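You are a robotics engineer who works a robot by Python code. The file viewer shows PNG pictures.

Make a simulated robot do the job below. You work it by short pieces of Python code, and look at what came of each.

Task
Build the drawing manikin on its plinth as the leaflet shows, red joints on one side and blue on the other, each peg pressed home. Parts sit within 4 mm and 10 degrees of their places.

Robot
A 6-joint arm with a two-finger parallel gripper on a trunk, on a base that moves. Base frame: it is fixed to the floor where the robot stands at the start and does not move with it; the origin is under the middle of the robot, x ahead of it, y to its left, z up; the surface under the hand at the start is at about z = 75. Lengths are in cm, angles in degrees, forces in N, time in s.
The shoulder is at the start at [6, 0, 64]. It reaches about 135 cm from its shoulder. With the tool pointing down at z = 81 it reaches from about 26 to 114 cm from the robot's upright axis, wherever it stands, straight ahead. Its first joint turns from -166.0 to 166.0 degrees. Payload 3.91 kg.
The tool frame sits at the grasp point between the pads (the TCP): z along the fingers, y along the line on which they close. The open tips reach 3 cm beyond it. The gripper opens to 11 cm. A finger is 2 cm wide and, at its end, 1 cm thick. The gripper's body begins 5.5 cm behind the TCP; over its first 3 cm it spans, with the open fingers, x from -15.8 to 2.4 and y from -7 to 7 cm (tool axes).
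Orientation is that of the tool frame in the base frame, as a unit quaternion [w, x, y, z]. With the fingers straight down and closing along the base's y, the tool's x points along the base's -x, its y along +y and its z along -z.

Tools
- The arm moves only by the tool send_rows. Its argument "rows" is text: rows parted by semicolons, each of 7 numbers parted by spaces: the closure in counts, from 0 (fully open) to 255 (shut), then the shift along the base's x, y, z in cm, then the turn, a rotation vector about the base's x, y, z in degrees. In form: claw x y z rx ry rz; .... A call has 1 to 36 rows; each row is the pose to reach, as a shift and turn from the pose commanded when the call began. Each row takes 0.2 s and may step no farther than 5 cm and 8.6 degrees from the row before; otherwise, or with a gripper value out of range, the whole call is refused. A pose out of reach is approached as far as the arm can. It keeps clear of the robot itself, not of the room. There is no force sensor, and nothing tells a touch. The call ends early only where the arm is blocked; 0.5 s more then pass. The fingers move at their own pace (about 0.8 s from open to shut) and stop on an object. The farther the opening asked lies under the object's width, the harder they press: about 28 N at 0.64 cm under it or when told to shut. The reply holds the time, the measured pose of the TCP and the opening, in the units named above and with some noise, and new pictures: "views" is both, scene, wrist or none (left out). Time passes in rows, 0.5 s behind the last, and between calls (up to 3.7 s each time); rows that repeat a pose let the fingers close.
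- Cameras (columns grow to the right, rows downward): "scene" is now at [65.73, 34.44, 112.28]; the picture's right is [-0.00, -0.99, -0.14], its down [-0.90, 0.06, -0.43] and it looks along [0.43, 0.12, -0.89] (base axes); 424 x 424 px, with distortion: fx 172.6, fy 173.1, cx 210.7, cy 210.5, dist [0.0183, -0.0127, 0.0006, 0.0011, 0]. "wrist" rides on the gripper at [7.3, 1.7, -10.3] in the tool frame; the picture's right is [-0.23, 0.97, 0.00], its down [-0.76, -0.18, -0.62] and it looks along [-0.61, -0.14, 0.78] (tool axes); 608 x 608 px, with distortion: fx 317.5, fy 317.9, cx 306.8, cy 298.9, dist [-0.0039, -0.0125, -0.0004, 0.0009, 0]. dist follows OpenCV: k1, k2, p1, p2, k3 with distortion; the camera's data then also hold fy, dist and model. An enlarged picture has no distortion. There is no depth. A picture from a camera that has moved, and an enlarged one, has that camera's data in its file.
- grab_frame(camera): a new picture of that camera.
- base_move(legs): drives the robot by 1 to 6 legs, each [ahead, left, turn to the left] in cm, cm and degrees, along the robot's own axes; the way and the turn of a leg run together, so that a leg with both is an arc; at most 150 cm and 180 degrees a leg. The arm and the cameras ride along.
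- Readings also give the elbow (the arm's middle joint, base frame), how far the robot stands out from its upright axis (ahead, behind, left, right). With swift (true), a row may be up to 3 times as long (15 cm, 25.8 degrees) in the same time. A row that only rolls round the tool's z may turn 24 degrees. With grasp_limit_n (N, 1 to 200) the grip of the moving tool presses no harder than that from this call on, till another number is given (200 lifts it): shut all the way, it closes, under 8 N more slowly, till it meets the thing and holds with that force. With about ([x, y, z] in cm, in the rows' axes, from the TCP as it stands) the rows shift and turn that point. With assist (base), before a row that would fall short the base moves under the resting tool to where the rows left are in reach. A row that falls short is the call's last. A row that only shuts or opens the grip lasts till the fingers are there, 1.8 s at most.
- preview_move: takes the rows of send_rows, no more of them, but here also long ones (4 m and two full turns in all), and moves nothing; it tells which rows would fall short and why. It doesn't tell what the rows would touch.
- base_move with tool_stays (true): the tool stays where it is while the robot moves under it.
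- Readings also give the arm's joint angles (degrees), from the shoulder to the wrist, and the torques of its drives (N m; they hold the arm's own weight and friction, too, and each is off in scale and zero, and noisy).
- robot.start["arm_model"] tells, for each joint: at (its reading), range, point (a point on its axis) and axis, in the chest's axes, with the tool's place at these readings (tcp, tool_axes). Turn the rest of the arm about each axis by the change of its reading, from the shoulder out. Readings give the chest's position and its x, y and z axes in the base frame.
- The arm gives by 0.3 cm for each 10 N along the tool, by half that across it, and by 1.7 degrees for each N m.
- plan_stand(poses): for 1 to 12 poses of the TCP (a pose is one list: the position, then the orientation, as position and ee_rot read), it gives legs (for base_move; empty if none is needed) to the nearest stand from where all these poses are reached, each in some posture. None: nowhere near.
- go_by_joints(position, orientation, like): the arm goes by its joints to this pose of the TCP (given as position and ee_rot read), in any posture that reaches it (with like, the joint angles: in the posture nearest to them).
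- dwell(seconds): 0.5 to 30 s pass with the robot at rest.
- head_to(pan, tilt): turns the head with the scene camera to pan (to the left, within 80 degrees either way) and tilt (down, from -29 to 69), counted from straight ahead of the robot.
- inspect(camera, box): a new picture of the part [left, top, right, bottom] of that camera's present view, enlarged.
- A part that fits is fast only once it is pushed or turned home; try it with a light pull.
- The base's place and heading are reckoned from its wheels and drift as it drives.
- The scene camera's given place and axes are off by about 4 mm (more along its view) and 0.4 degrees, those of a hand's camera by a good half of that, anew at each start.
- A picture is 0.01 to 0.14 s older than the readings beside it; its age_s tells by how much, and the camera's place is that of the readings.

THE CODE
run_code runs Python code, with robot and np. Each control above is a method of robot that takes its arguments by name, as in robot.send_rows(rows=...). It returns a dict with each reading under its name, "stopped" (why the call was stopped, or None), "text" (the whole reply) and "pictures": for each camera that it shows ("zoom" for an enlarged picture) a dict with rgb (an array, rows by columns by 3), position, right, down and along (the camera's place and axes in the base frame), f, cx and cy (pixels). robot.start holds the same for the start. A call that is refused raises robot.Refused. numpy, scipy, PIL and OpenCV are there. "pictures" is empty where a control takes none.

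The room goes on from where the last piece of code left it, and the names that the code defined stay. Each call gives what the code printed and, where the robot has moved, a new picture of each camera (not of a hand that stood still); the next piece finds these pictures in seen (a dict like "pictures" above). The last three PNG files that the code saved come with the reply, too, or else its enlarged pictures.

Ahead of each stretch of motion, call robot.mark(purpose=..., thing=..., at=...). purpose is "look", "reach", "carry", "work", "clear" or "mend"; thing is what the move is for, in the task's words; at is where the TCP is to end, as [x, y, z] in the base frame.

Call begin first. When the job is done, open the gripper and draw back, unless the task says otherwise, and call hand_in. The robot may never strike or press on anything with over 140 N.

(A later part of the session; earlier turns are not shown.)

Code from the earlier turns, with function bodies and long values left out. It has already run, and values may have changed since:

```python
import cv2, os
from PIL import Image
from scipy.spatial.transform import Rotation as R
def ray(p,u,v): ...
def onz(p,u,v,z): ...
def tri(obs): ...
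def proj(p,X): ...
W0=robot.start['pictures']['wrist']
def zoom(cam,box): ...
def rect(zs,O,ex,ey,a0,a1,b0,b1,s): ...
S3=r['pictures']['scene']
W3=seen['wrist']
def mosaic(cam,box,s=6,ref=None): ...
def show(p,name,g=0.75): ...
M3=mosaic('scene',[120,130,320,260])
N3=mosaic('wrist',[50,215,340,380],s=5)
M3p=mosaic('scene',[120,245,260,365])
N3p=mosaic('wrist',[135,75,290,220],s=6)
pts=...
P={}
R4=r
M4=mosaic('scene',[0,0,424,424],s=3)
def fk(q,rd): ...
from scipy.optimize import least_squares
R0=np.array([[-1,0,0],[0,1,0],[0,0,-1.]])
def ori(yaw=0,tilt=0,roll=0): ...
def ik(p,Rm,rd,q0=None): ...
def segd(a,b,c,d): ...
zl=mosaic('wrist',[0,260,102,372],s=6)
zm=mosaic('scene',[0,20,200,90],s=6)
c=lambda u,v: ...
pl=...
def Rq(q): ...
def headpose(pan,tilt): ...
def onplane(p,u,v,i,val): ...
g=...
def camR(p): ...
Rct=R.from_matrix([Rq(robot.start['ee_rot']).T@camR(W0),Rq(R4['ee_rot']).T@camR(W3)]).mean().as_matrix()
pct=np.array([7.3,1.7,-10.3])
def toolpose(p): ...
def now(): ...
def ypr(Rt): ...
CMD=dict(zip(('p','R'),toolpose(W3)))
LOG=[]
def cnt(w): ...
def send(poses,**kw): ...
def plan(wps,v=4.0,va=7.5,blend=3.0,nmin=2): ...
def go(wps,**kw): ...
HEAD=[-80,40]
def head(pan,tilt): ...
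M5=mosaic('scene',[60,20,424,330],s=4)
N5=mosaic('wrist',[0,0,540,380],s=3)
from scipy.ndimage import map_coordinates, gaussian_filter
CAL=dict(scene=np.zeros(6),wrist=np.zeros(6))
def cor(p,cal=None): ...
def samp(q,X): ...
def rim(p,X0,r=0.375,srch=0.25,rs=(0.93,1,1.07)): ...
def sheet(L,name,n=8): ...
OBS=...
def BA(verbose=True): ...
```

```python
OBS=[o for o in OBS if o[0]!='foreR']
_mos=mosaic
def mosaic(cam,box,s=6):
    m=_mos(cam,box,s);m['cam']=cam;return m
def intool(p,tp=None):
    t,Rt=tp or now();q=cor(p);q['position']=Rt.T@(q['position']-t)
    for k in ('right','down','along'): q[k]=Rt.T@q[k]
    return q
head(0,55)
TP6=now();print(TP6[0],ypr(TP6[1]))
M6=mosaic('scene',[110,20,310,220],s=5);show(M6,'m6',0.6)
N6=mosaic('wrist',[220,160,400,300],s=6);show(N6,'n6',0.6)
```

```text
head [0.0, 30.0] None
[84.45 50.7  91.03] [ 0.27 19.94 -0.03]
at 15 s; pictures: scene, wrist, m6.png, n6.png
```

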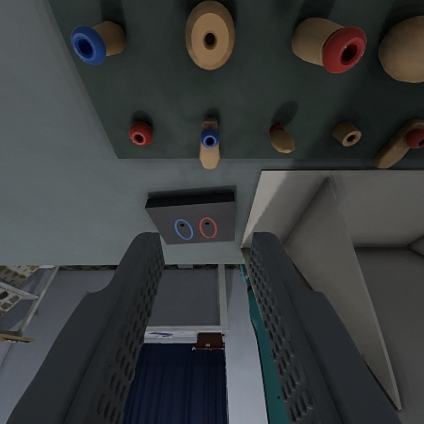

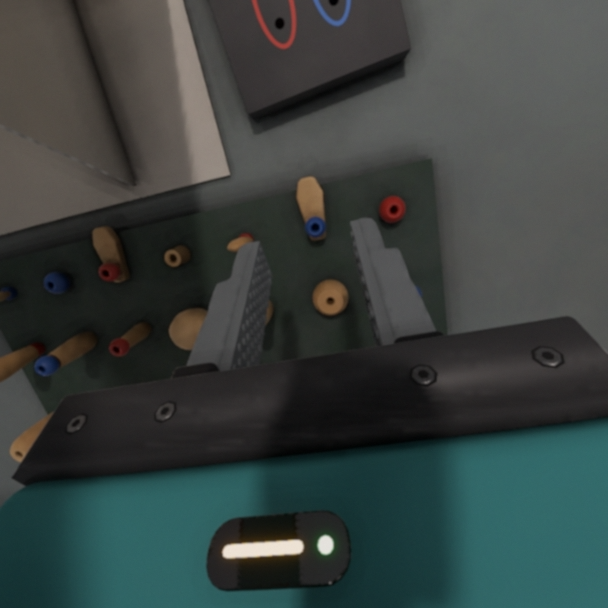

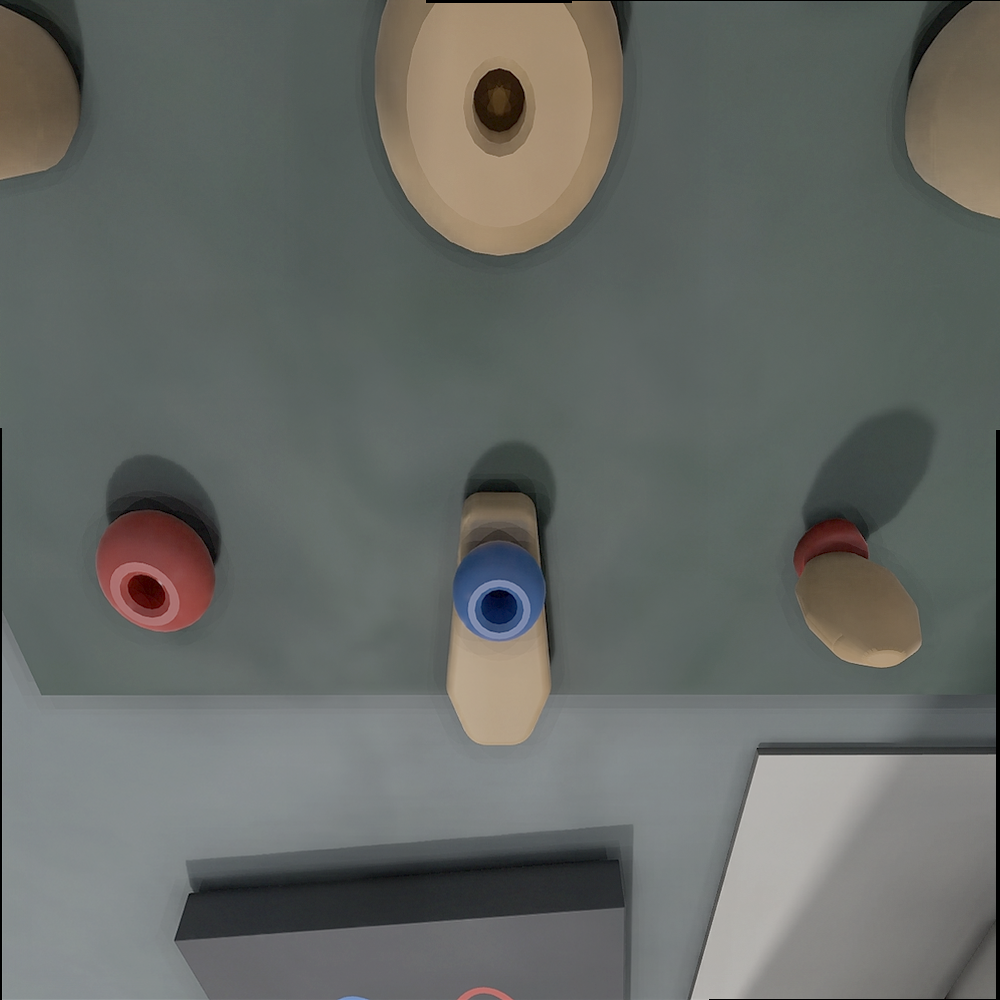

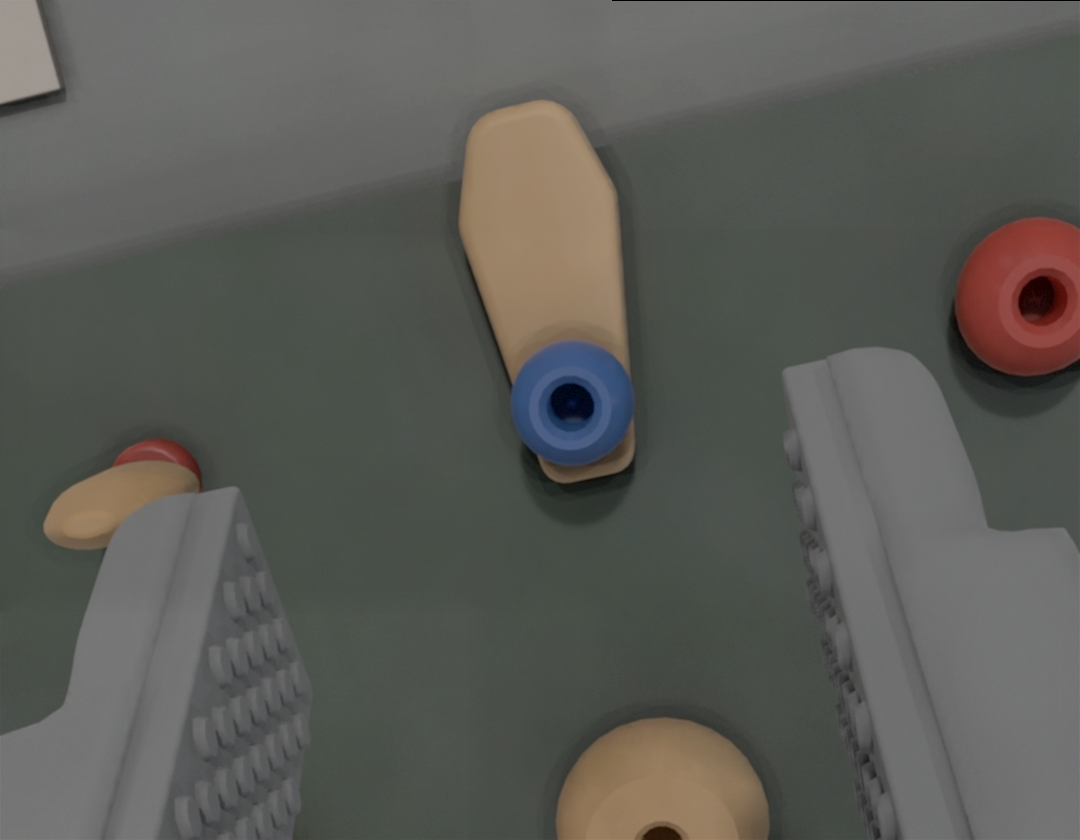

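```python
M6f=mosaic('scene',[125,220,295,300],s=6)
for n,a in dict(kneeR=(145,592.5),footB=(499,609.5),waist=(499.5,106),trayNL=(40,694),cFL=(175,940),cFR=(625,907),stand=(760,754)).items(): OBS.append([n,M6,np.array(a,float)])
BA(False)
Nt=intool(N6,TP6);Mt=intool(M6f,TP6)
print('near corners',onplane(Nt,238,488,1,-2.0),onplane(Nt,238,488,2,3),onplane(Nt,783,371,2,3),'far',onplane(Nt,312,695,2,3))
show(M6f,'m6f',0.5)
robot.mark(purpose='look',thing='room between wrist and leaflet',at=[84.4,50.7,91])
R7=head(-80,69)
M7=mosaic('scene',[0,0,424,424],s=2);show(M7,'m7')
```

```text
rms cm 0.017 cal [-0.13 -0.02  0.76 -0.06  0.45 -0.   -0.14 -0.1   0.2  -0.07  0.57  0.02] sd [0.13 0.06 0.03 0.08 0.05 0.05 0.13 0.06 0.04 0.07 0.04 0.05]
near corners [ 0.9  -2.    2.91] [ 0.86 -2.02  3.  ] [0.87 2.19 3.  ] far [-1.11 -2.03  3.  ]
head [-1.6, 30.8] None
at 16 s; pictures: scene, wrist, m6f.png, m7.png
```

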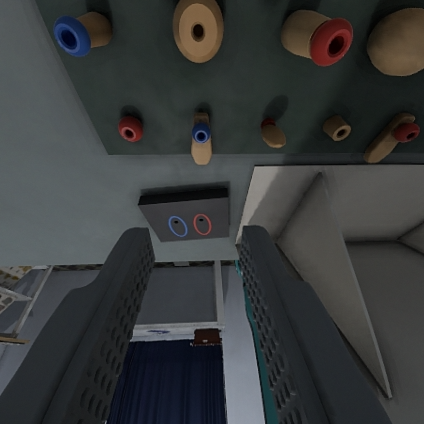

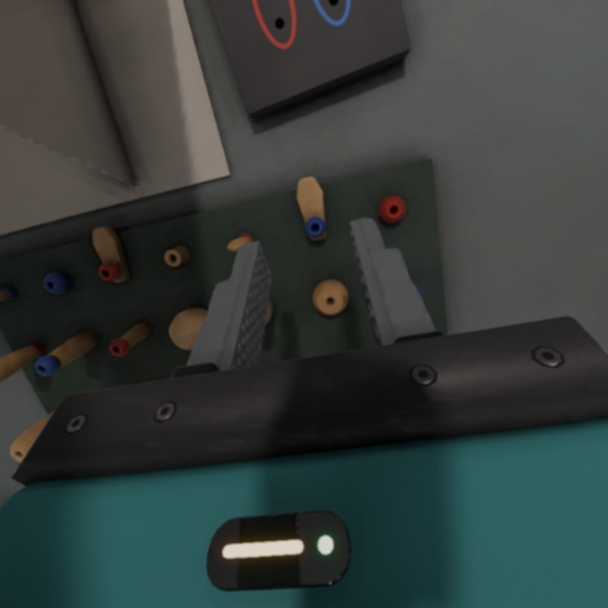

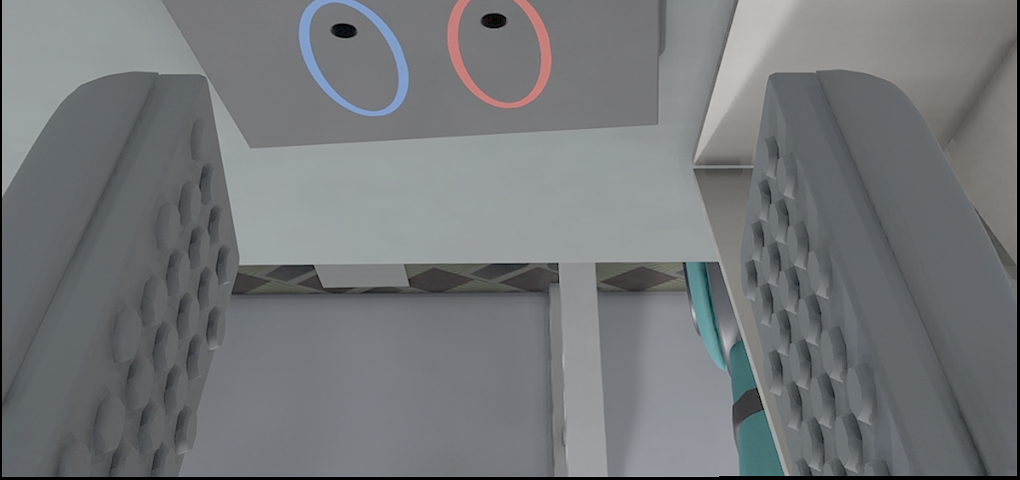

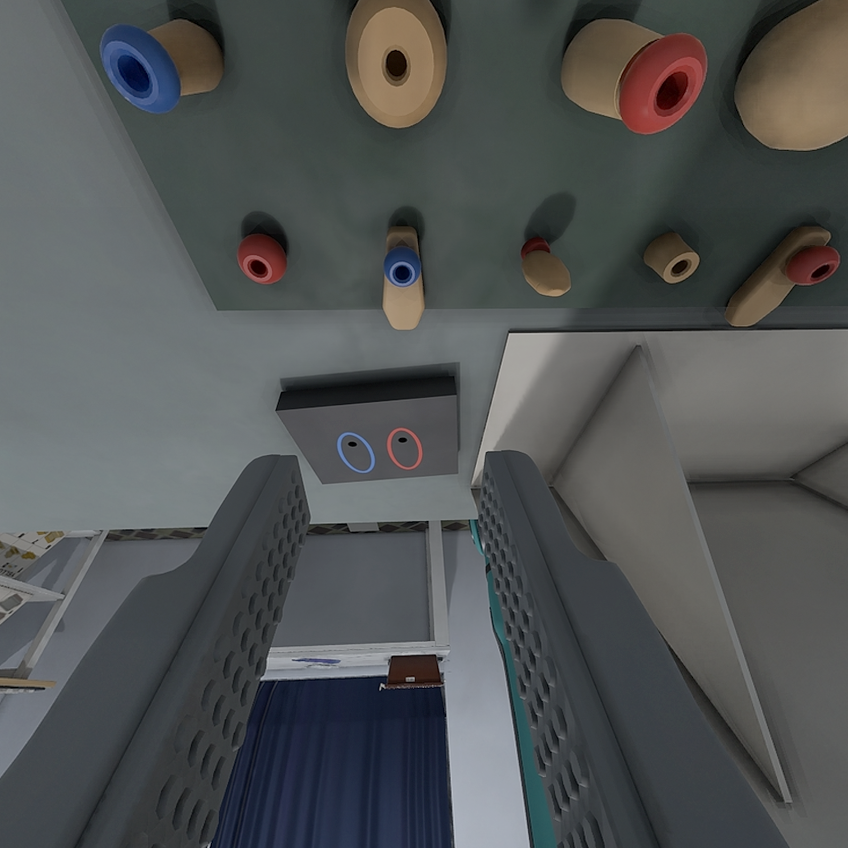

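```python
FO=[(N6,TP6,(1,-1),(238,488)),(N6,TP6,(1,1),(783,371)),(N6,TP6,(-1,-1),(312,695)),(M6f,TP6,(-1,-1),(770,73)),(M6f,TP6,(-1,1),(206,75)),(M6f,TP6,(1,-1),(741,262)),(M6f,TP6,(1,1),(239,262))]
for n,a in dict(hB=(343.5,30.5),hR=(493.5,20.5),cNL=(250,148),cNR=(658,124)).items(): OBS.append([n,M6f,np.array(a,float)])
FG=np.array([0,0,3,1,2.1])
def BA(verbose=True):
    names=sorted({o[0] for o in OBS if sum(k[0]==o[0] for k in OBS)>1});ob=[o for o in OBS if o[0] in names]
    for n in names:
        if n not in P: P[n]=tri([(cor(o[1]),*o[2]) for o in ob if o[0]==n])[0]
    pics={id(o[1]):o[1] for o in ob};idx={n:i for i,n in enumerate(names)}
    def f(x,raw=False):
        cal=dict(scene=x[:6],wrist=x[6:12]);g=x[12:17];X=x[17:].reshape(-1,3);Q={k:cor(p,cal) for k,p in pics.items()};res=[]
        for n,p,uv in ob:
            q=Q[id(p)];d=np.linalg.norm(X[idx[n]]-q['position']);res.append((proj(q,X[idx[n]])[0]-uv)/q['f']*d/(1 if raw else (0.008+0.0006*d)))
        for p,tp,sg,uv in FO:
            q=cor(p,cal);Y=tp[0]+tp[1]@(g[:3]+[sg[0]*g[3],sg[1]*g[4],0]);d=np.linalg.norm(Y-q['position']);res.append((proj(q,Y)[0]-uv)/q['f']*d/(1 if raw else 0.03))
        if raw: return np.array(res)
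        return np.r_[np.ravel(res),x[:3]/.4,x[3:6]/.4,x[6:9]/.25,x[9:12]/.25,(g[:3]-[0,0,3])/0.07]
    s=least_squares(f,np.r_[CAL['scene'],CAL['wrist'],FG,np.ravel([P[n] for n in names])],loss='soft_l1')
    CAL.update(scene=s.x[:6],wrist=s.x[6:12]);FG[:]=s.x[12:17]
    for n in names: P[n]=s.x[17:].reshape(-1,3)[idx[n]]
    res=f(s.x,True);sd=np.sqrt(np.diag(np.linalg.inv(s.jac.T@s.jac)))
    print('rms cm',np.sqrt((res**2).mean()).round(3),'cal',s.x[:12],'sd',sd[:12],'finger',FG,np.linalg.norm(res[len(ob):],axis=1))
    if verbose:
        for n in names: print(n,P[n],[round(float(np.linalg.norm(e)),2) for o,e in zip(ob,res) if o[0]==n])
BA(False);print({k:P[k] for k in ('footB','footR','hB','hR','trayNL')})
head(-80,10);R7=head(-80,60)
M7=mosaic('scene',[0,0,424,424],s=2);show(M7,'m7')
```

```text
rms cm 0.017 cal [-0.03  0.03  0.78 -0.1   0.45  0.03 -0.24 -0.18  0.19 -0.13  0.55  0.04] sd [0.06 0.04 0.02 0.07 0.04 0.04 0.06 0.04 0.03 0.06 0.03 0.04] finger [0.01 0.   2.94 0.97 2.08] [0.01 0.01 0.02 0.01 0.01 0.01 0.01]
{'footB': array([83.48, 50.52, 78.44]), 'footR': array([83.64, 32.5 , 78.39]), 'hB': array([69.43, 54.58, 77.03]), 'hR': array([69.87, 50.8 , 77.02]), 'trayNL': array([80.48, 60.  , 76.43])}
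head [-80.1, 10.1] None
head [-80.1, 49.9] None
at 19 s; pictures: scene, wrist, m7.png
```

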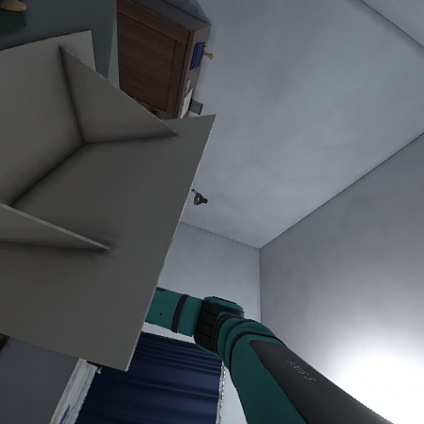

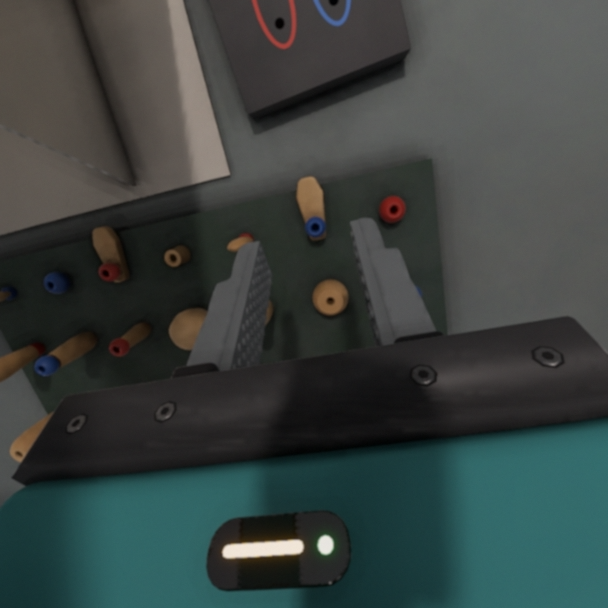

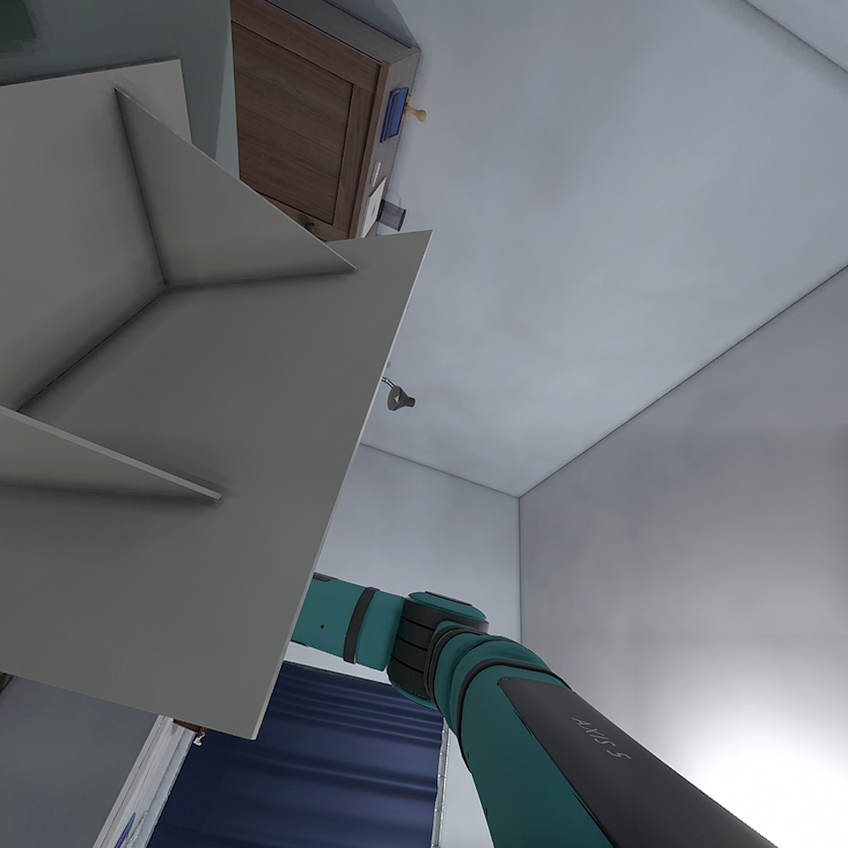

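```python
S3['cam']='scene';zl['cam']='wrist';zm['cam']='scene'
TL=tri([(cor(zl),294,567),(cor(S3),*c(593,426)),(cor(M7),250,738)]);print(TL,tri([(cor(zl),271,561),(cor(S3),*c(602,440)),(cor(M7),256,738)]))
TR=tri([(cor(zm),1078,221),(cor(M7),431,230)]);print(TR)
print('rib',onplane(cor(M7),219,495,1,36.2),onz(cor(M7),117,89,75.3))
pp,tc,_=fk(R7['joint angles'],R7);FKO=now()[0]-tc;print('fk offset',FKO)
a,b=pp[4]+FKO,pp[5]+FKO;d=(b-a)/np.linalg.norm(b-a)
for uv in [(492,846),(470,775),(570,686),(778,846)]:
    o,rr=ray(cor(M7),*uv);n=np.cross(rr,d);n/=np.linalg.norm(n);t=np.linalg.lstsq(np.c_[d,-rr],o-b,rcond=None)[0]
    print(uv,'radius',round(float(abs((o-b)@n)),2),'at',round(t[0],1))
```

```text
(array([ 74.14,  44.02, 101.27]), [0.05, 0.05, 0.04]) (array([ 73.92,  44.01, 101.42]), [0.03, 0.02, 0.03])
(array([ 74.33,   2.1 , 101.17]), [0.13, 0.13])
rib [73.07 36.2  96.02] [77.27 10.5  75.3 ]
fk offset [ 0.42  0.2  -0.12]
(492, 846) radius 4.15 at -22.3
(470, 775) radius 4.27 at -28.4
(570, 686) radius 4.23 at -27.0
(778, 846) radius 4.04 at -13.3
at 19 s; pictures: 175_zoom.png
```

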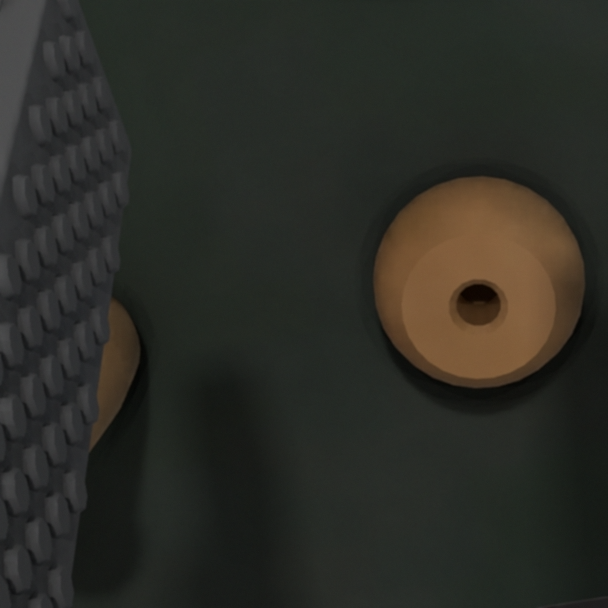

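```python
from scipy.spatial import cKDTree
LF=[]
for y in np.arange(2,44.1,0.7):
    for t in np.linspace(0,1,40): LF.append([59.0+15.15*t,y,75.4+26.0*t])
for y in (36.2,10.5):
    for t in np.linspace(0,1,25): LF.append([77.3-4.2*t,y,75.3+21*t])
LF=np.array(LF)
def boxd(X,lo,hi): return np.linalg.norm(np.maximum(np.maximum(np.array(lo)-X,X-np.array(hi)),0),axis=1)
def cyld(X,c,ax,r,h):
    D=X-c;s=D@ax;rad=np.linalg.norm(D-np.outer(s,ax),axis=1);return np.hypot(np.maximum(np.abs(s)-h,0),np.maximum(rad-r,0))+np.minimum(np.maximum(np.abs(s)-h,rad-r),0)
RD=R7
def clear(p,Rm,hd=None,X=None,dbase=(0,0,0)):
    X=LF if X is None else X;p=np.array(p,float)
    q,c_=ik(p-FKO-dbase,Rm,RD);pp,_,_=fk(q,RD);pp=pp+FKO+dbase
    a,b=pp[4],pp[5];d=(b-a)/np.linalg.norm(b-a);ax=np.cross(d,Rm[:,2]);ax/=np.linalg.norm(ax)
    out=dict(fore=cyld(X,(a+b)/2,d,4.3,np.linalg.norm(b-a)/2).min(),wrist=cyld(X,b,ax,5.5,6.5).min())
    Y=(X-p)@Rm
    out['hand']=min(boxd(Y,[-2.4,-7,-8.5],[2.4,7,-5.5]).min(),boxd(Y,[-3.5,-6,-14],[3.5,6,-8.5]).min())
    out['cam']=(np.linalg.norm(Y-[8,1.9,-11.3],axis=1)-3.5).min()
    hp,hx=headpose(*(hd or HEAD));out['head']=boxd((Y-hp)@hx,[-3.4,-1.7,-8],[3.4,4.5,0]).min()
    return {k:round(float(v),1) for k,v in out.items()},np.round(q).astype(int).tolist()
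def tcp_for(g,Rm,gz): return np.array(g,float)-Rm@np.array([0,0,gz])
for db in ((0,0,0),(3,22,0)):
    print('base shift',db)
    for n,g,yaw,tl,ro in [('footB',[83.5,50.5,77.8],0.6,20,0),('footR',[83.6,32.5,77.8],0.6,20,0),('kneeB',[83.7,26.5,77.15],0.6,20,0),('handB',[83.8,20.5,78.6],0.6,20,0),
        ('putfootR',[69.9,50.8,78.4],6.6,20,0),('putfootR',[69.9,50.8,78.4],6.6,20,-8),('putfootR',[69.9,50.8,78.4],6.6,30,0),('putfootB',[69.4,54.6,78.4],6.6,20,0),('shinR',[69.9,50.8,83.5],60,10,0),('shinR',[69.9,50.8,83.5],60,20,0),('kneeR',[69.9,50.8,86],60,20,0),('pelvis',[69.6,52.7,95],96,10,0),('handR',[70.1,48.5,117],6.6,20,0)]:
        Rm=ori(yaw,tl,ro);print(n,yaw,tl,ro,clear(tcp_for(g,Rm,2.2),Rm,(0,20),dbase=np.array(db,float)))
Image.fromarray(np.zeros((8,8,3),np.uint8)).save('x.png')
```

```text
base shift (0, 0, 0)
footB 0.6 20 0 ({'fore': 2.2, 'wrist': 12.9, 'hand': 11.3, 'cam': 9.3, 'head': 17.3}, [-17, 14, 0, 103, 5, 82, 14])
footR 0.6 20 0 ({'fore': 1.8, 'wrist': 11.7, 'hand': 8.6, 'cam': 3.6, 'head': 13.4}, [-2, 12, 0, 106, 0, 82, 1])
kneeB 0.6 20 0 ({'fore': 1.5, 'wrist': 11.7, 'hand': 8.9, 'cam': 6.7, 'head': 14.8}, [3, 12, 0, 106, -1, 81, -4])
handB 0.6 20 0 ({'fore': 2.4, 'wrist': 11.2, 'hand': 9.5, 'cam': 6.0, 'head': 15.3}, [8, 12, 0, 105, -3, 83, -8])
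putfootR 6.6 20 0 ({'fore': 1.8, 'wrist': 0.7, 'hand': 2.4, 'cam': 5.2, 'head': 11.1}, [-22, 3, 0, 117, 5, 80, 13])
putfootR 6.6 20 -8 ({'fore': 4.5, 'wrist': 2.9, 'hand': 3.7, 'cam': 7.0, 'head': 11.4}, [-25, 3, 0, 116, -2, 82, 17])
putfootR 6.6 30 0 ({'fore': 1.2, 'wrist': 4.4, 'hand': 5.1, 'cam': 5.2, 'head': 12.0}, [-21, 6, 0, 114, 7, 89, 12])
putfootB 6.6 20 0 ({'fore': 5.1, 'wrist': 3.5, 'hand': 5.2, 'cam': 9.0, 'head': 12.6}, [-25, 4, 0, 116, 6, 80, 16])
shinR 60 10 0 ({'fore': 7.1, 'wrist': 3.1, 'hand': 3.5, 'cam': 3.1, 'head': 11.3}, [-26, -4, 0, 117, -6, 75, -32])
shinR 60 20 0 ({'fore': 9.0, 'wrist': 5.4, 'hand': 5.8, 'cam': 3.8, 'head': 12.6}, [-29, 0, 0, 114, -10, 83, -29])
kneeR 60 20 0 ({'fore': 10.0, 'wrist': 6.3, 'hand': 5.1, 'cam': 4.7, 'head': 11.9}, [-29, -1, 0, 112, -10, 86, -29])
pelvis 96 10 0 ({'fore': 16.6, 'wrist': 13.2, 'hand': 8.3, 'cam': 7.1, 'head': 13.8}, [-30, -7, 0, 108, -9, 83, -65])
handR 6.6 20 0 ({'fore': 31.1, 'wrist': 31.4, 'hand': 22.1, 'cam': 28.9, 'head': 18.7}, [-19, -1, 0, 79, 5, 121, 14])
base shift (3, 22, 0)
footB 0.6 20 0 ({'fore': 5.1, 'wrist': 11.6, 'hand': 11.3, 'cam': 9.3, 'head': 17.3}, [2, 9, 0, 110, -1, 81, -2])
footR 0.6 20 0 ({'fore': 2.1, 'wrist': 10.4, 'hand': 8.6, 'cam': 3.6, 'head': 13.4}, [17, 12, 0, 106, -6, 81, -16])
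kneeB 0.6 20 0 ({'fore': 1.8, 'wrist': 10.2, 'hand': 8.9, 'cam': 6.7, 'head': 14.8}, [22, 14, 0, 104, -8, 81, -20])
handB 0.6 20 0 ({'fore': 2.7, 'wrist': 9.9, 'hand': 9.5, 'cam': 6.0, 'head': 15.3}, [26, 16, 0, 100, -9, 82, -25])
putfootR 6.6 20 0 ({'fore': 3.5, 'wrist': 1.1, 'hand': 2.4, 'cam': 5.2, 'head': 11.1}, [1, -4, 0, 124, -3, 80, -7])
putfootR 6.6 20 -8 ({'fore': 6.4, 'wrist': 3.5, 'hand': 3.7, 'cam': 7.0, 'head': 11.4}, [-3, -4, 0, 124, -10, 79, -2])
putfootR 6.6 30 0 ({'fore': 3.9, 'wrist': 2.8, 'hand': 5.1, 'cam': 5.2, 'head': 12.0}, [1, 0, 0, 122, -4, 88, -6])
putfootB 6.6 20 0 ({'fore': 7.0, 'wrist': 4.6, 'hand': 5.2, 'cam': 9.0, 'head': 12.6}, [-3, -4, 0, 124, -1, 80, -3])
shinR 60 10 0 ({'fore': 7.4, 'wrist': 3.2, 'hand': 3.5, 'cam': 3.1, 'head': 11.3}, [-2, -12, 0, 125, -9, 73, -55])
shinR 60 20 0 ({'fore': 9.7, 'wrist': 5.7, 'hand': 5.8, 'cam': 3.8, 'head': 12.6}, [-6, -10, 0, 124, -16, 78, -49])
kneeR 60 20 0 ({'fore': 10.5, 'wrist': 6.3, 'hand': 5.1, 'cam': 4.7, 'head': 11.9}, [-6, -10, 0, 121, -16, 81, -50])
pelvis 96 10 0 ({'fore': 16.9, 'wrist': 13.3, 'hand': 8.3, 'cam': 7.1, 'head': 13.8}, [-5, -17, 0, 116, -10, 81, -89])
handR 6.6 20 0 ({'fore': 31.7, 'wrist': 31.9, 'hand': 22.1, 'cam': 28.9, 'head': 18.7}, [4, -7, 0, 85, -4, 121, -12])
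at 19 s; pictures: x.png
```

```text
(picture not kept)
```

```python
def ballr(p,C,uv1,uv2):
    q=cor(p);return [round(float(np.linalg.norm(np.cross(np.array(C)-ray(q,*uv)[0],ray(q,*uv)[1]))),2) for uv in (uv1,uv2)]
cN,cM=cor(N6),cor(M6)
Cb=tri([(cN,572,402.5),(cM,499,590.5)]);print('foot ball',Cb,ballr(N6,Cb[0],(511,403),(634,403)),ballr(M6,Cb[0],(453,591),(546,591)))
Ck=tri([(cor(N5),1177,627.5),(cM,156,570.5)]);print('knee ball',Ck,ballr(N5,Ck[0],(1177,588),(1177,667)),ballr(M6,Ck[0],(96,562),(216,578)))
print('wide',tri([(cN,459,226),(cM,551,690)]),tri([(cN,616,190),(cM,447,690)]))
print('toe',tri([(cN,513,106),(cM,499,745)]))
print('heel',onz(cN,597,477,77.3),onz(cM,464,495,76.45),onz(cM,535,495,76.45))
print('hole r',[rim(M6,P[k],r=0.37)[1] for k in ('waist','footB','kneeR')], rim(N3p,P['hB'],r=0.37)[1])
print('inner', onz(cM,474,100,78.3),onz(cM,525,100,78.3))
Image.fromarray(np.zeros((8,8,3),np.uint8)).save('x.png')
```

```text
foot ball (array([83.52, 50.52, 77.93]), [0.0, 0.0]) [0.79, 0.8] [0.78, 0.8]
knee ball (array([83.46, 56.56, 77.16]), [0.01, 0.01]) [0.97, 0.99] [0.94, 1.01]
wide (array([81.11, 49.48, 77.17]), [0.0, 0.0]) (array([81.09, 51.55, 77.16]), [0.02, 0.02])
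toe (array([79.83, 50.49, 77.23]), [0.01, 0.01])
heel [84.62 50.62 77.3 ] [84.47 51.13 76.45] [84.48 49.9  76.45]
hole r [np.float64(0.3533652085542364), np.float64(0.377257148222666), np.float64(0.38636481328781064)] 0.31499285540126953
inner [89.52 50.84 78.3 ] [89.53 50.26 78.3 ]
at 19 s; pictures: x.png
```

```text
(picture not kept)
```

```python
def blank(): Image.fromarray(np.zeros((8,8,3),np.uint8)).save('x.png')
def look(cam,X,half,s=6,tp=None,hd=None):
    """mosaic around the base-frame point X, half size in cm"""
    z=zoom(cam,[150,150,250,250]);z['cam']=cam;q=cor(z)
    f0,cx0,cy0,N=(172.6,210.7,210.5,424) if cam=='scene' else (317.5,306.8,298.9,608)
    q.update(f=f0,cx=cx0,cy=cy0);u,v=proj(q,X)[0];dd=(np.array(X)-q['position'])@q['along'];h=half*f0/dd
    b=[max(0,u-h),max(0,v-h),min(N,u+h),min(N,v+h)]
    return mosaic(cam,[int(x) for x in b],s)
def circ(X,r,n=24,Rm=np.eye(3)):
    t=np.linspace(0,2*np.pi,n,endpoint=False);return np.array(X)+np.c_[r*np.cos(t),r*np.sin(t),0*t]@Rm.T
def over(m,items,name=None,g=0.65,size=None):
    im=np.clip((m['rgb']/255.)**g*255,0,255).astype(np.uint8).copy();q=cor(m);k=1.0
    if size: k=size/im.shape[0];im=cv2.resize(im,None,fx=k,fy=k,interpolation=cv2.INTER_AREA if k<1 else cv2.INTER_CUBIC)
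    for X,col in items:
        for u,v in proj(q,X): cv2.circle(im,(int(round(((u+.5)*k-.5)*8)),int(round(((v+.5)*k-.5)*8))),9,col,-1,cv2.LINE_AA,3)
    if name: Image.fromarray(im).save(name+'.png')
    return im
G=(0,255,0);Yl=(255,255,0);Mg=(255,0,255)
head(-80,20)
Rg=ori(0.5,20);pg=tcp_for([83.52,50.52,77.93],Rg,2.05)
robot.mark(purpose='reach',thing='blue foot',at=pg.tolist())
r=go([(pg-[0.05,0,0.03],ori(0.25,20),3.0)],v=3)
m=look('wrist',P['footB']-[0.8,0,0.5],3.4,s=5);over(m,[(circ(P['footB'],0.37),G)],'a')
```

```text
head [-80.1, 20.1] None
t 22.1 rows 6 p [84.16 50.31 80.  ] ypr [ 0.42 20.04  0.28] err [-0.01 -0.22  0.18] read-cam [-0.08 -0.01  0.21] open 3.07 tq -38.13 -19.43 0.24
at 22 s; pictures: scene, wrist, a.png
```

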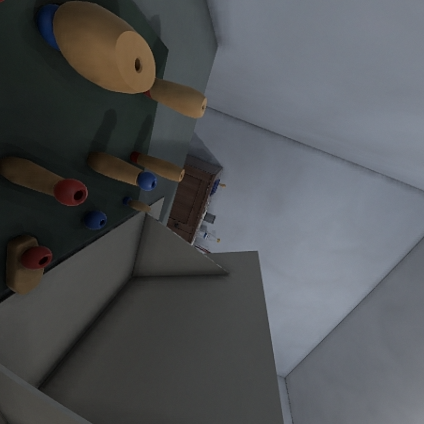

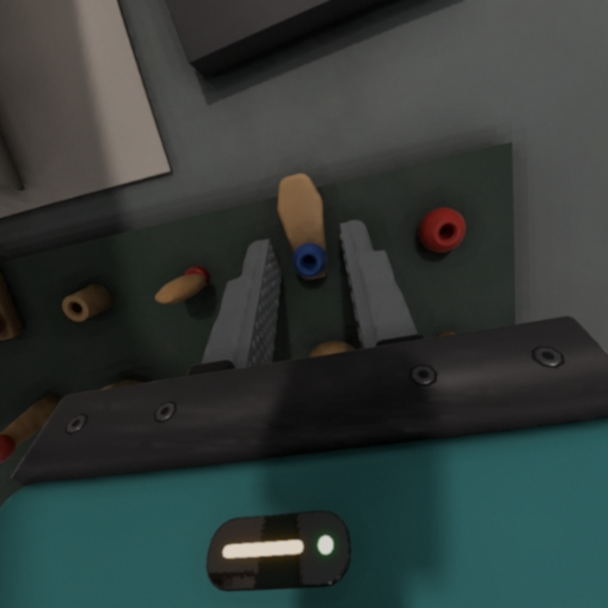

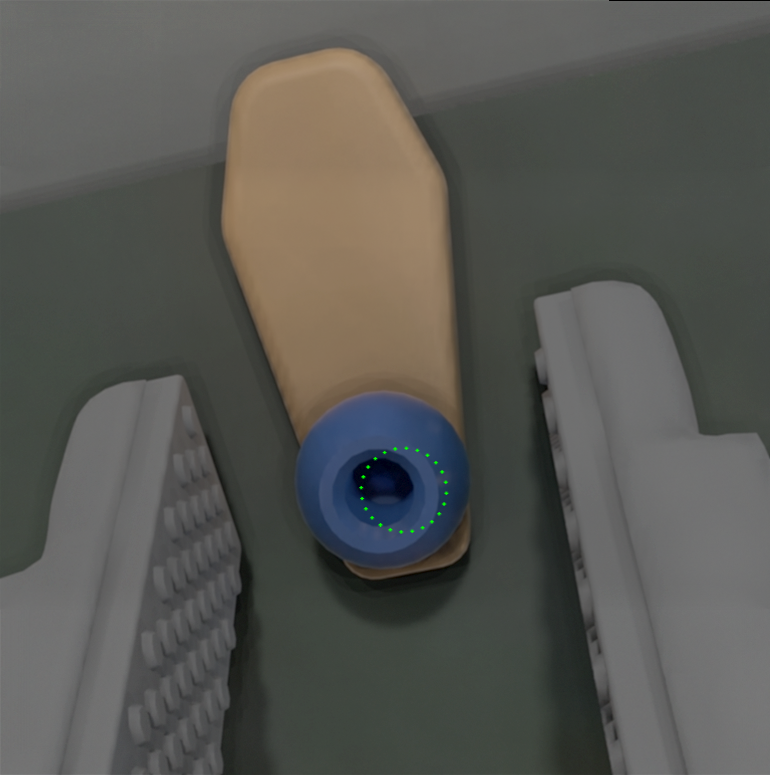

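```python
PC={}   # pose id -> correction (shift, turn about the TCP)
PT={3:toolpose(W3),5:TP6,8:(r['p'],r['R'])}
for m_ in (M3,M3p,N3,N3p,M4,zl,zm,S3): m_['pid']=3
for m_ in (M5,N5,M6,M6f,N6,M7): m_['pid']=5
PID=[8]
def mosaic(cam,box,s=6):
    m=_mos(cam,box,s);m['cam']=cam;m['pid']=PID[0];return m
def cor(p,cal=None,pc=None):
    c=(cal or CAL)[p['cam']];Rc=camR(p);Rn=Rc@R.from_rotvec(np.radians(c[3:])).as_matrix();pos=np.array(p['position'])+Rc@c[:3]
    k=p.get('pid',PID[0]);e=(PC if pc is None else pc).get(k)
    if e is not None:
        D=R.from_rotvec(np.radians(e[3:])).as_matrix();t=PT[k][0];pos=t+e[:3]+D@(pos-t);Rn=D@Rn
    q=dict(p);q.update(position=pos,right=Rn[:,0],down=Rn[:,1],along=Rn[:,2]);return q
def tpose(k=None,pc=None):
    k=PID[0] if k is None else k;e=(PC if pc is None else pc).get(k,np.zeros(6))
    return PT[k][0]+e[:3],R.from_rotvec(np.radians(e[3:])).as_matrix()@PT[k][1]
N8=mosaic('wrist',[0,40,540,330],s=3);show(N8,'n8')
M8=mosaic('scene',[0,0,230,310],s=4);show(M8,'m8')
```

```text
at 22 s; pictures: n8.png, m8.png
```

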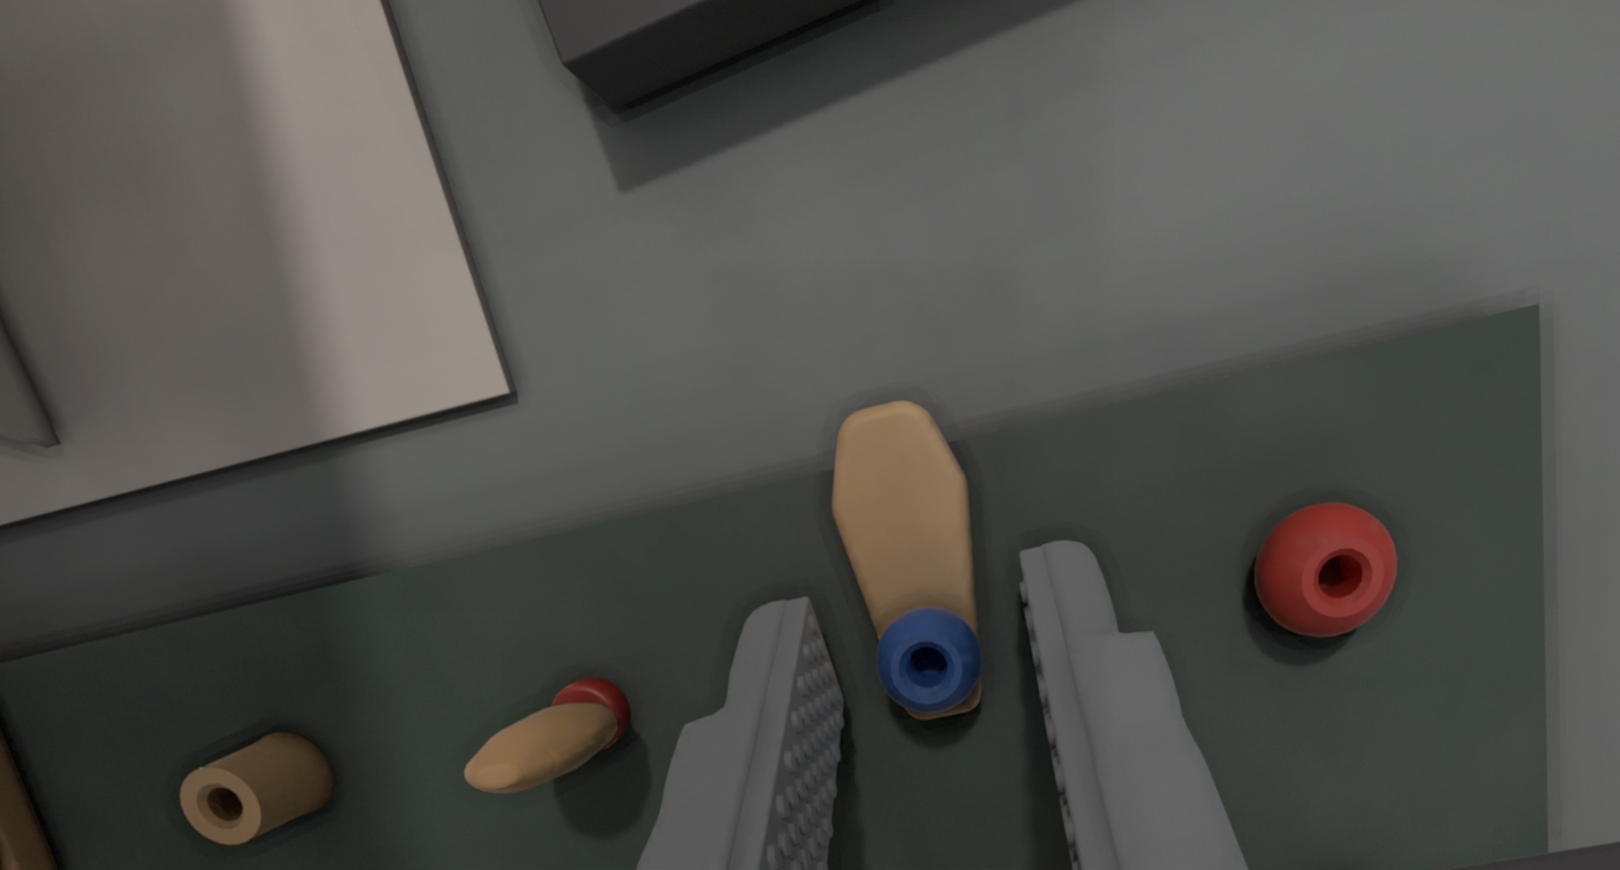

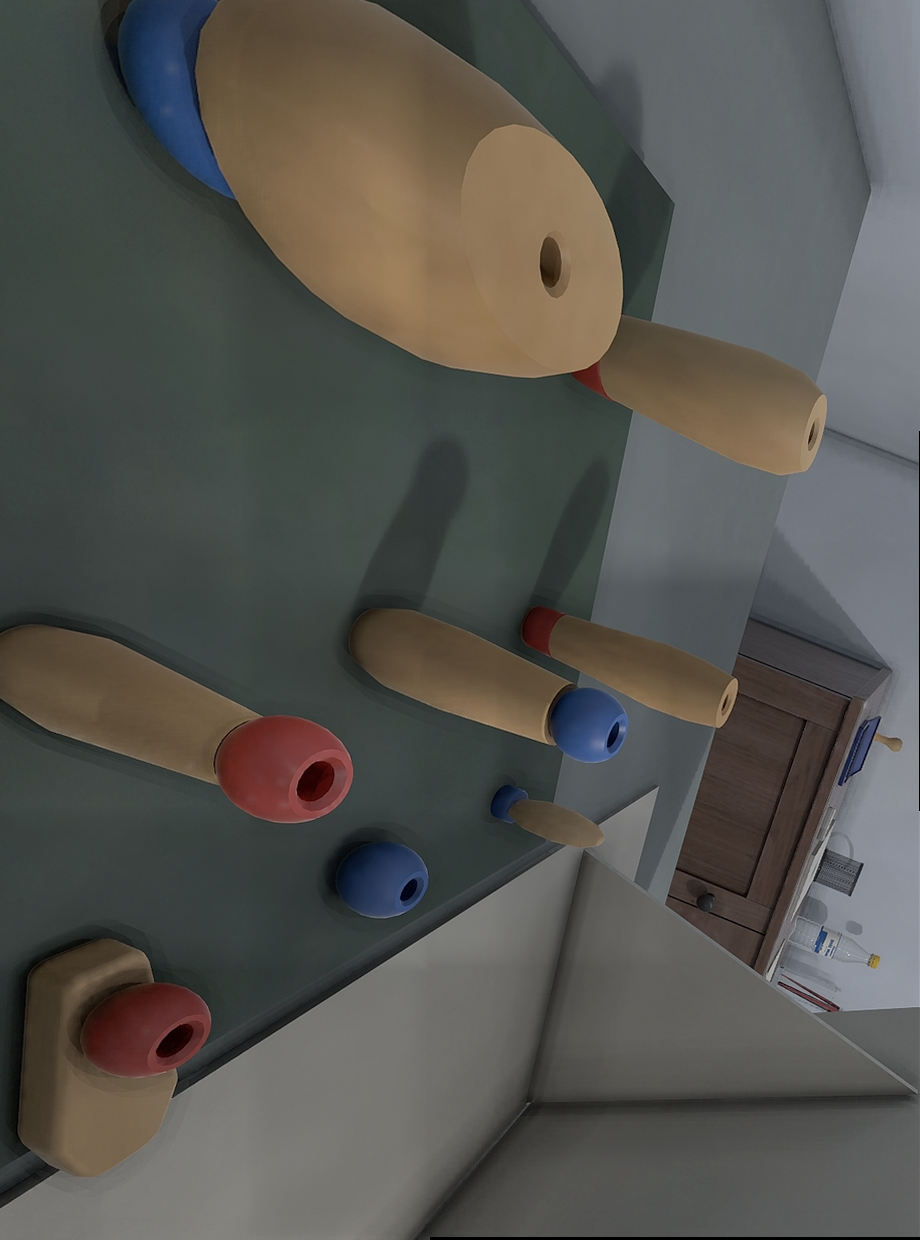

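```python
for n,a in dict(kneeR=(1341,574),footB=(927,666),neck=(220,804),trayNL=(1539,305),cFR=(563,64),stand=(510,393)).items(): OBS.append([n,N8,np.array(a,float)])
for n,a in dict(pelvis=(556,264),thighR=(815,435),shinR=(727,702),uarmB=(616,736),foreR=(320,782),kneeB=(411,888),footR=(179,1041),trayFR=(674,204)).items(): OBS.append([n,M8,np.array(a,float)])
for n,a in dict(pelvis=(906,279),thighR=(1091,289),foreR=(847,451),trayFR=(1011,256)).items(): OBS.append([n,M3,np.array(a,float)])
OBS.append(['foreR',N5,np.array((345,1049.))])
def BA(verbose=True,sp=0.12,sr=0.15):
    names=sorted({o[0] for o in OBS if sum(k[0]==o[0] for k in OBS)>1});ob=[o for o in OBS if o[0] in names]
    for n in names:
        if n not in P: P[n]=tri([(cor(o[1]),*o[2]) for o in ob if o[0]==n])[0]
    pics={id(o[1]):o[1] for o in ob};idx={n:i for i,n in enumerate(names)};ids=sorted({p['pid'] for p in pics.values()});n0=17+6*len(ids)
    grp={k:[i for i,o in enumerate(ob) if id(o[1])==k] for k in pics};UV=np.array([o[2] for o in ob]);IX=np.array([idx[o[0]] for o in ob])
    def f(x,raw=False):
        cal=dict(scene=x[:6],wrist=x[6:12]);g=x[12:17];E=x[17:n0].reshape(-1,6);pc=dict(zip(ids,E));X=x[n0:].reshape(-1,3);res=np.zeros((len(ob)+len(FO),2))
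        for k,p in pics.items():
            q=cor(p,cal,pc);I=grp[k];d=np.linalg.norm(X[IX[I]]-q['position'],axis=1)[:,None];res[I]=(proj(q,X[IX[I]])-UV[I])/q['f']*d/(1 if raw else (0.006+0.0005*d))
        for j,(p,tp,sg,uv) in enumerate(FO):
            q=cor(p,cal,{});Y=tp[0]+tp[1]@(g[:3]+[sg[0]*g[3],sg[1]*g[4],0]);d=np.linalg.norm(Y-q['position']);res[len(ob)+j]=(proj(q,Y)[0]-uv)/q['f']*d/(1 if raw else 0.03)
        if raw: return res
        return np.r_[np.ravel(res),x[:3]/[.4,.4,.6],x[3:6]/.4,x[6:9]/.25,x[9:12]/.25,(g[:3]-[0,0,3])/0.07,np.ravel(E/np.array([sp]*3+[sr]*3))]
    s=least_squares(f,np.r_[CAL['scene'],CAL['wrist'],FG,np.ravel([PC.get(k,np.zeros(6)) for k in ids]),np.ravel([P[n] for n in names])],loss='soft_l1',f_scale=2)
    CAL.update(scene=s.x[:6],wrist=s.x[6:12]);FG[:]=s.x[12:17];PC.update(dict(zip(ids,s.x[17:n0].reshape(-1,6))))
    for n in names: P[n]=s.x[n0:].reshape(-1,3)[idx[n]]
    res=f(s.x,True);sd=np.sqrt(np.diag(np.linalg.inv(s.jac.T@s.jac)))
    print('rms cm',np.sqrt((res**2).mean()).round(3),'cal',s.x[:12],'sd',sd[:12],'finger',FG)
    for k in ids: print(' pose',k,PC[k])
    if verbose:
        for n in names: print(n,P[n],[round(float(np.linalg.norm(e)),2) for o,e in zip(ob,res) if o[0]==n])
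BA()
t,Rt=tpose();print(t,ypr(Rt),'foot hole in tool',Rt.T@(P['footB']-t))
```

```text
rms cm 0.019 cal [-0.05  0.04  0.81 -0.05  0.54  0.11 -0.23 -0.25  0.19 -0.23  0.5   0.06] sd [0.04 0.04 0.03 0.09 0.08 0.03 0.04 0.05 0.03 0.09 0.06 0.06] finger [0.04 0.01 2.97 0.98 2.09]
 pose 3 [-0.03 -0.04 -0.   -0.01  0.06  0.04]
 pose 5 [-0.02 -0.07 -0.03 -0.03 -0.09 -0.01]
 pose 8 [ 0.05  0.12  0.03 -0.01  0.06 -0.06]
cFL [73.29 59.01 76.9 ] [0.01, 0.03, 0.02, 0.01, 0.01]
cFR [74.65 47.16 76.95] [0.03, 0.06, 0.03, 0.09, 0.02, 0.02]
cNL [63.43 57.93 76.92] [0.01, 0.02, 0.02]
cNR [64.73 46.03 76.88] [0.02, 0.03, 0.01]
chest [97.07 41.01 82.36] [0.0, 0.0]
footB [83.45 50.44 78.39] [0.03, 0.02, 0.02, 0.01, 0.02, 0.0]
footR [83.61 32.43 78.4 ] [0.04, 0.04, 0.02, 0.02, 0.01]
foreB [89.45 56.5  80.74] [0.0, 0.01, 0.0]
foreR [89.58 32.44 80.74] [0.0, 0.08, 0.04]
hB [69.4  54.5  76.93] [0.01, 0.03, 0.01, 0.02]
hR [69.84 50.72 76.94] [0.01, 0.02, 0.02, 0.02, 0.01]
kneeB [83.66 26.39 77.87] [0.08, 0.01, 0.02, 0.01]
kneeR [83.42 56.46 77.84] [0.06, 0.03, 0.02, 0.02, 0.01, 0.01]
neck [83.55 38.39 77.95] [0.02, 0.03, 0.01, 0.03]
pelvis [97.09 28.71 80.59] [0.0, 0.02]
shB [96.96 45.38 82.1 ] [0.0, 0.0]
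shR [96.93 36.91 82.16] [0.01, 0.01]
shinB [97.02 50.52 82.73] [0.01, 0.02]
shinR [89.66 20.44 82.7 ] [0.01, 0.01, 0.01]
stand [78.17 44.19 75.26] [0.01, 0.03, 0.02, 0.01, 0.02, 0.03]
thighB [97.03 56.52 82.86] [0.01, 0.01]
thighR [97.11 20.6  82.99] [0.0, 0.02]
trayFL [101.25  60.02  76.56] [0.02, 0.04]
trayFR [101.63  17.04  76.3 ] [0.01, 0.04]
trayNL [80.45 59.93 76.33] [0.04, 0.09, 0.01, 0.03, 0.01, 0.01]
uarmB [89.62 26.49 82.19] [0.05, 0.0, 0.02, 0.0]
uarmR [89.52 44.45 82.15] [0.01, 0.01, 0.0]
waist [89.48 50.47 78.47] [0.04, 0.03, 0.0, 0.02, 0.01]
[84.21 50.43 80.03] [ 0.36 20.1   0.27] foot hole in tool [0.14 0.01 1.8 ]
at 22 s; pictures: none, as the robot has not moved
```

```python
_send=send
def send(poses,**kw):
    r=_send(poses,**kw);PID[0]+=1;PT[PID[0]]=(r['p'],r['R']);return r
def here(dp=(0,0,0),w=None): return (CMD['p']+np.array(dp,float),CMD['R'],CMD['w'] if w is None else w)
def Rz(a): return R.from_euler('z',a,degrees=True).as_matrix()
r=send([here((0,0,-0.15),2.4),here((0,0,-0.15),0)])
mg=look('wrist',P['footB']-[0.8,0,0.5],3.2,s=4);ia=over(mg,[(circ(P['footB'],0.37),G)],size=450)
Rp=ori(6.4,20);pp_=tcp_for(P['hB']+[0,0,1.55+2.0],Rp,2.1)
robot.mark(purpose='carry',thing='blue foot',at=(pp_-[0,0,2]).tolist())
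r=go([(CMD['p']+[0,0,3.5],None,None),(pp_+[1,0,1.0],Rp,None),(pp_,Rp,None)],v=3,blend=1.5)
head(0,15)
mw=look('wrist',P['hB']+[-0.8,0,2.5],3.6,s=4);ms=look('scene',P['hB']+[0,-1.5,1.5],4.5,s=6)
top=P['hB']+[0,0,4.05]
ib=over(mw,[(circ(top,0.37),G),(circ(P['hR'],0.33),Yl)],size=450);Image.fromarray(np.hstack([ia,ib])).save('a.png')
over(ms,[(circ(top,0.37),G),(circ(P['hB'],0.33),Yl),(circ(P['hR'],0.33),Yl)],'b')
```

```text
t 22.8 rows 2 p [84.18 50.45 79.97] ypr [ 0.46 19.98  0.24] err [ 0.01 -0.08  0.29] read-cam [-0.14 -0.1   0.16] open 1.49 tq -36.72 -19.22 0.1
t 25.1 rows 9 p [69.94 54.23 82.64] ypr [ 6.49 19.95  0.18] err [-0.17 -0.35  0.19] read-cam [-0.03  0.13 -0.08] open 1.49 tq -26.83 -19.52 0.15
head [-0.1, 15.0] None
at 27 s; pictures: scene, wrist, a.png, b.png
```

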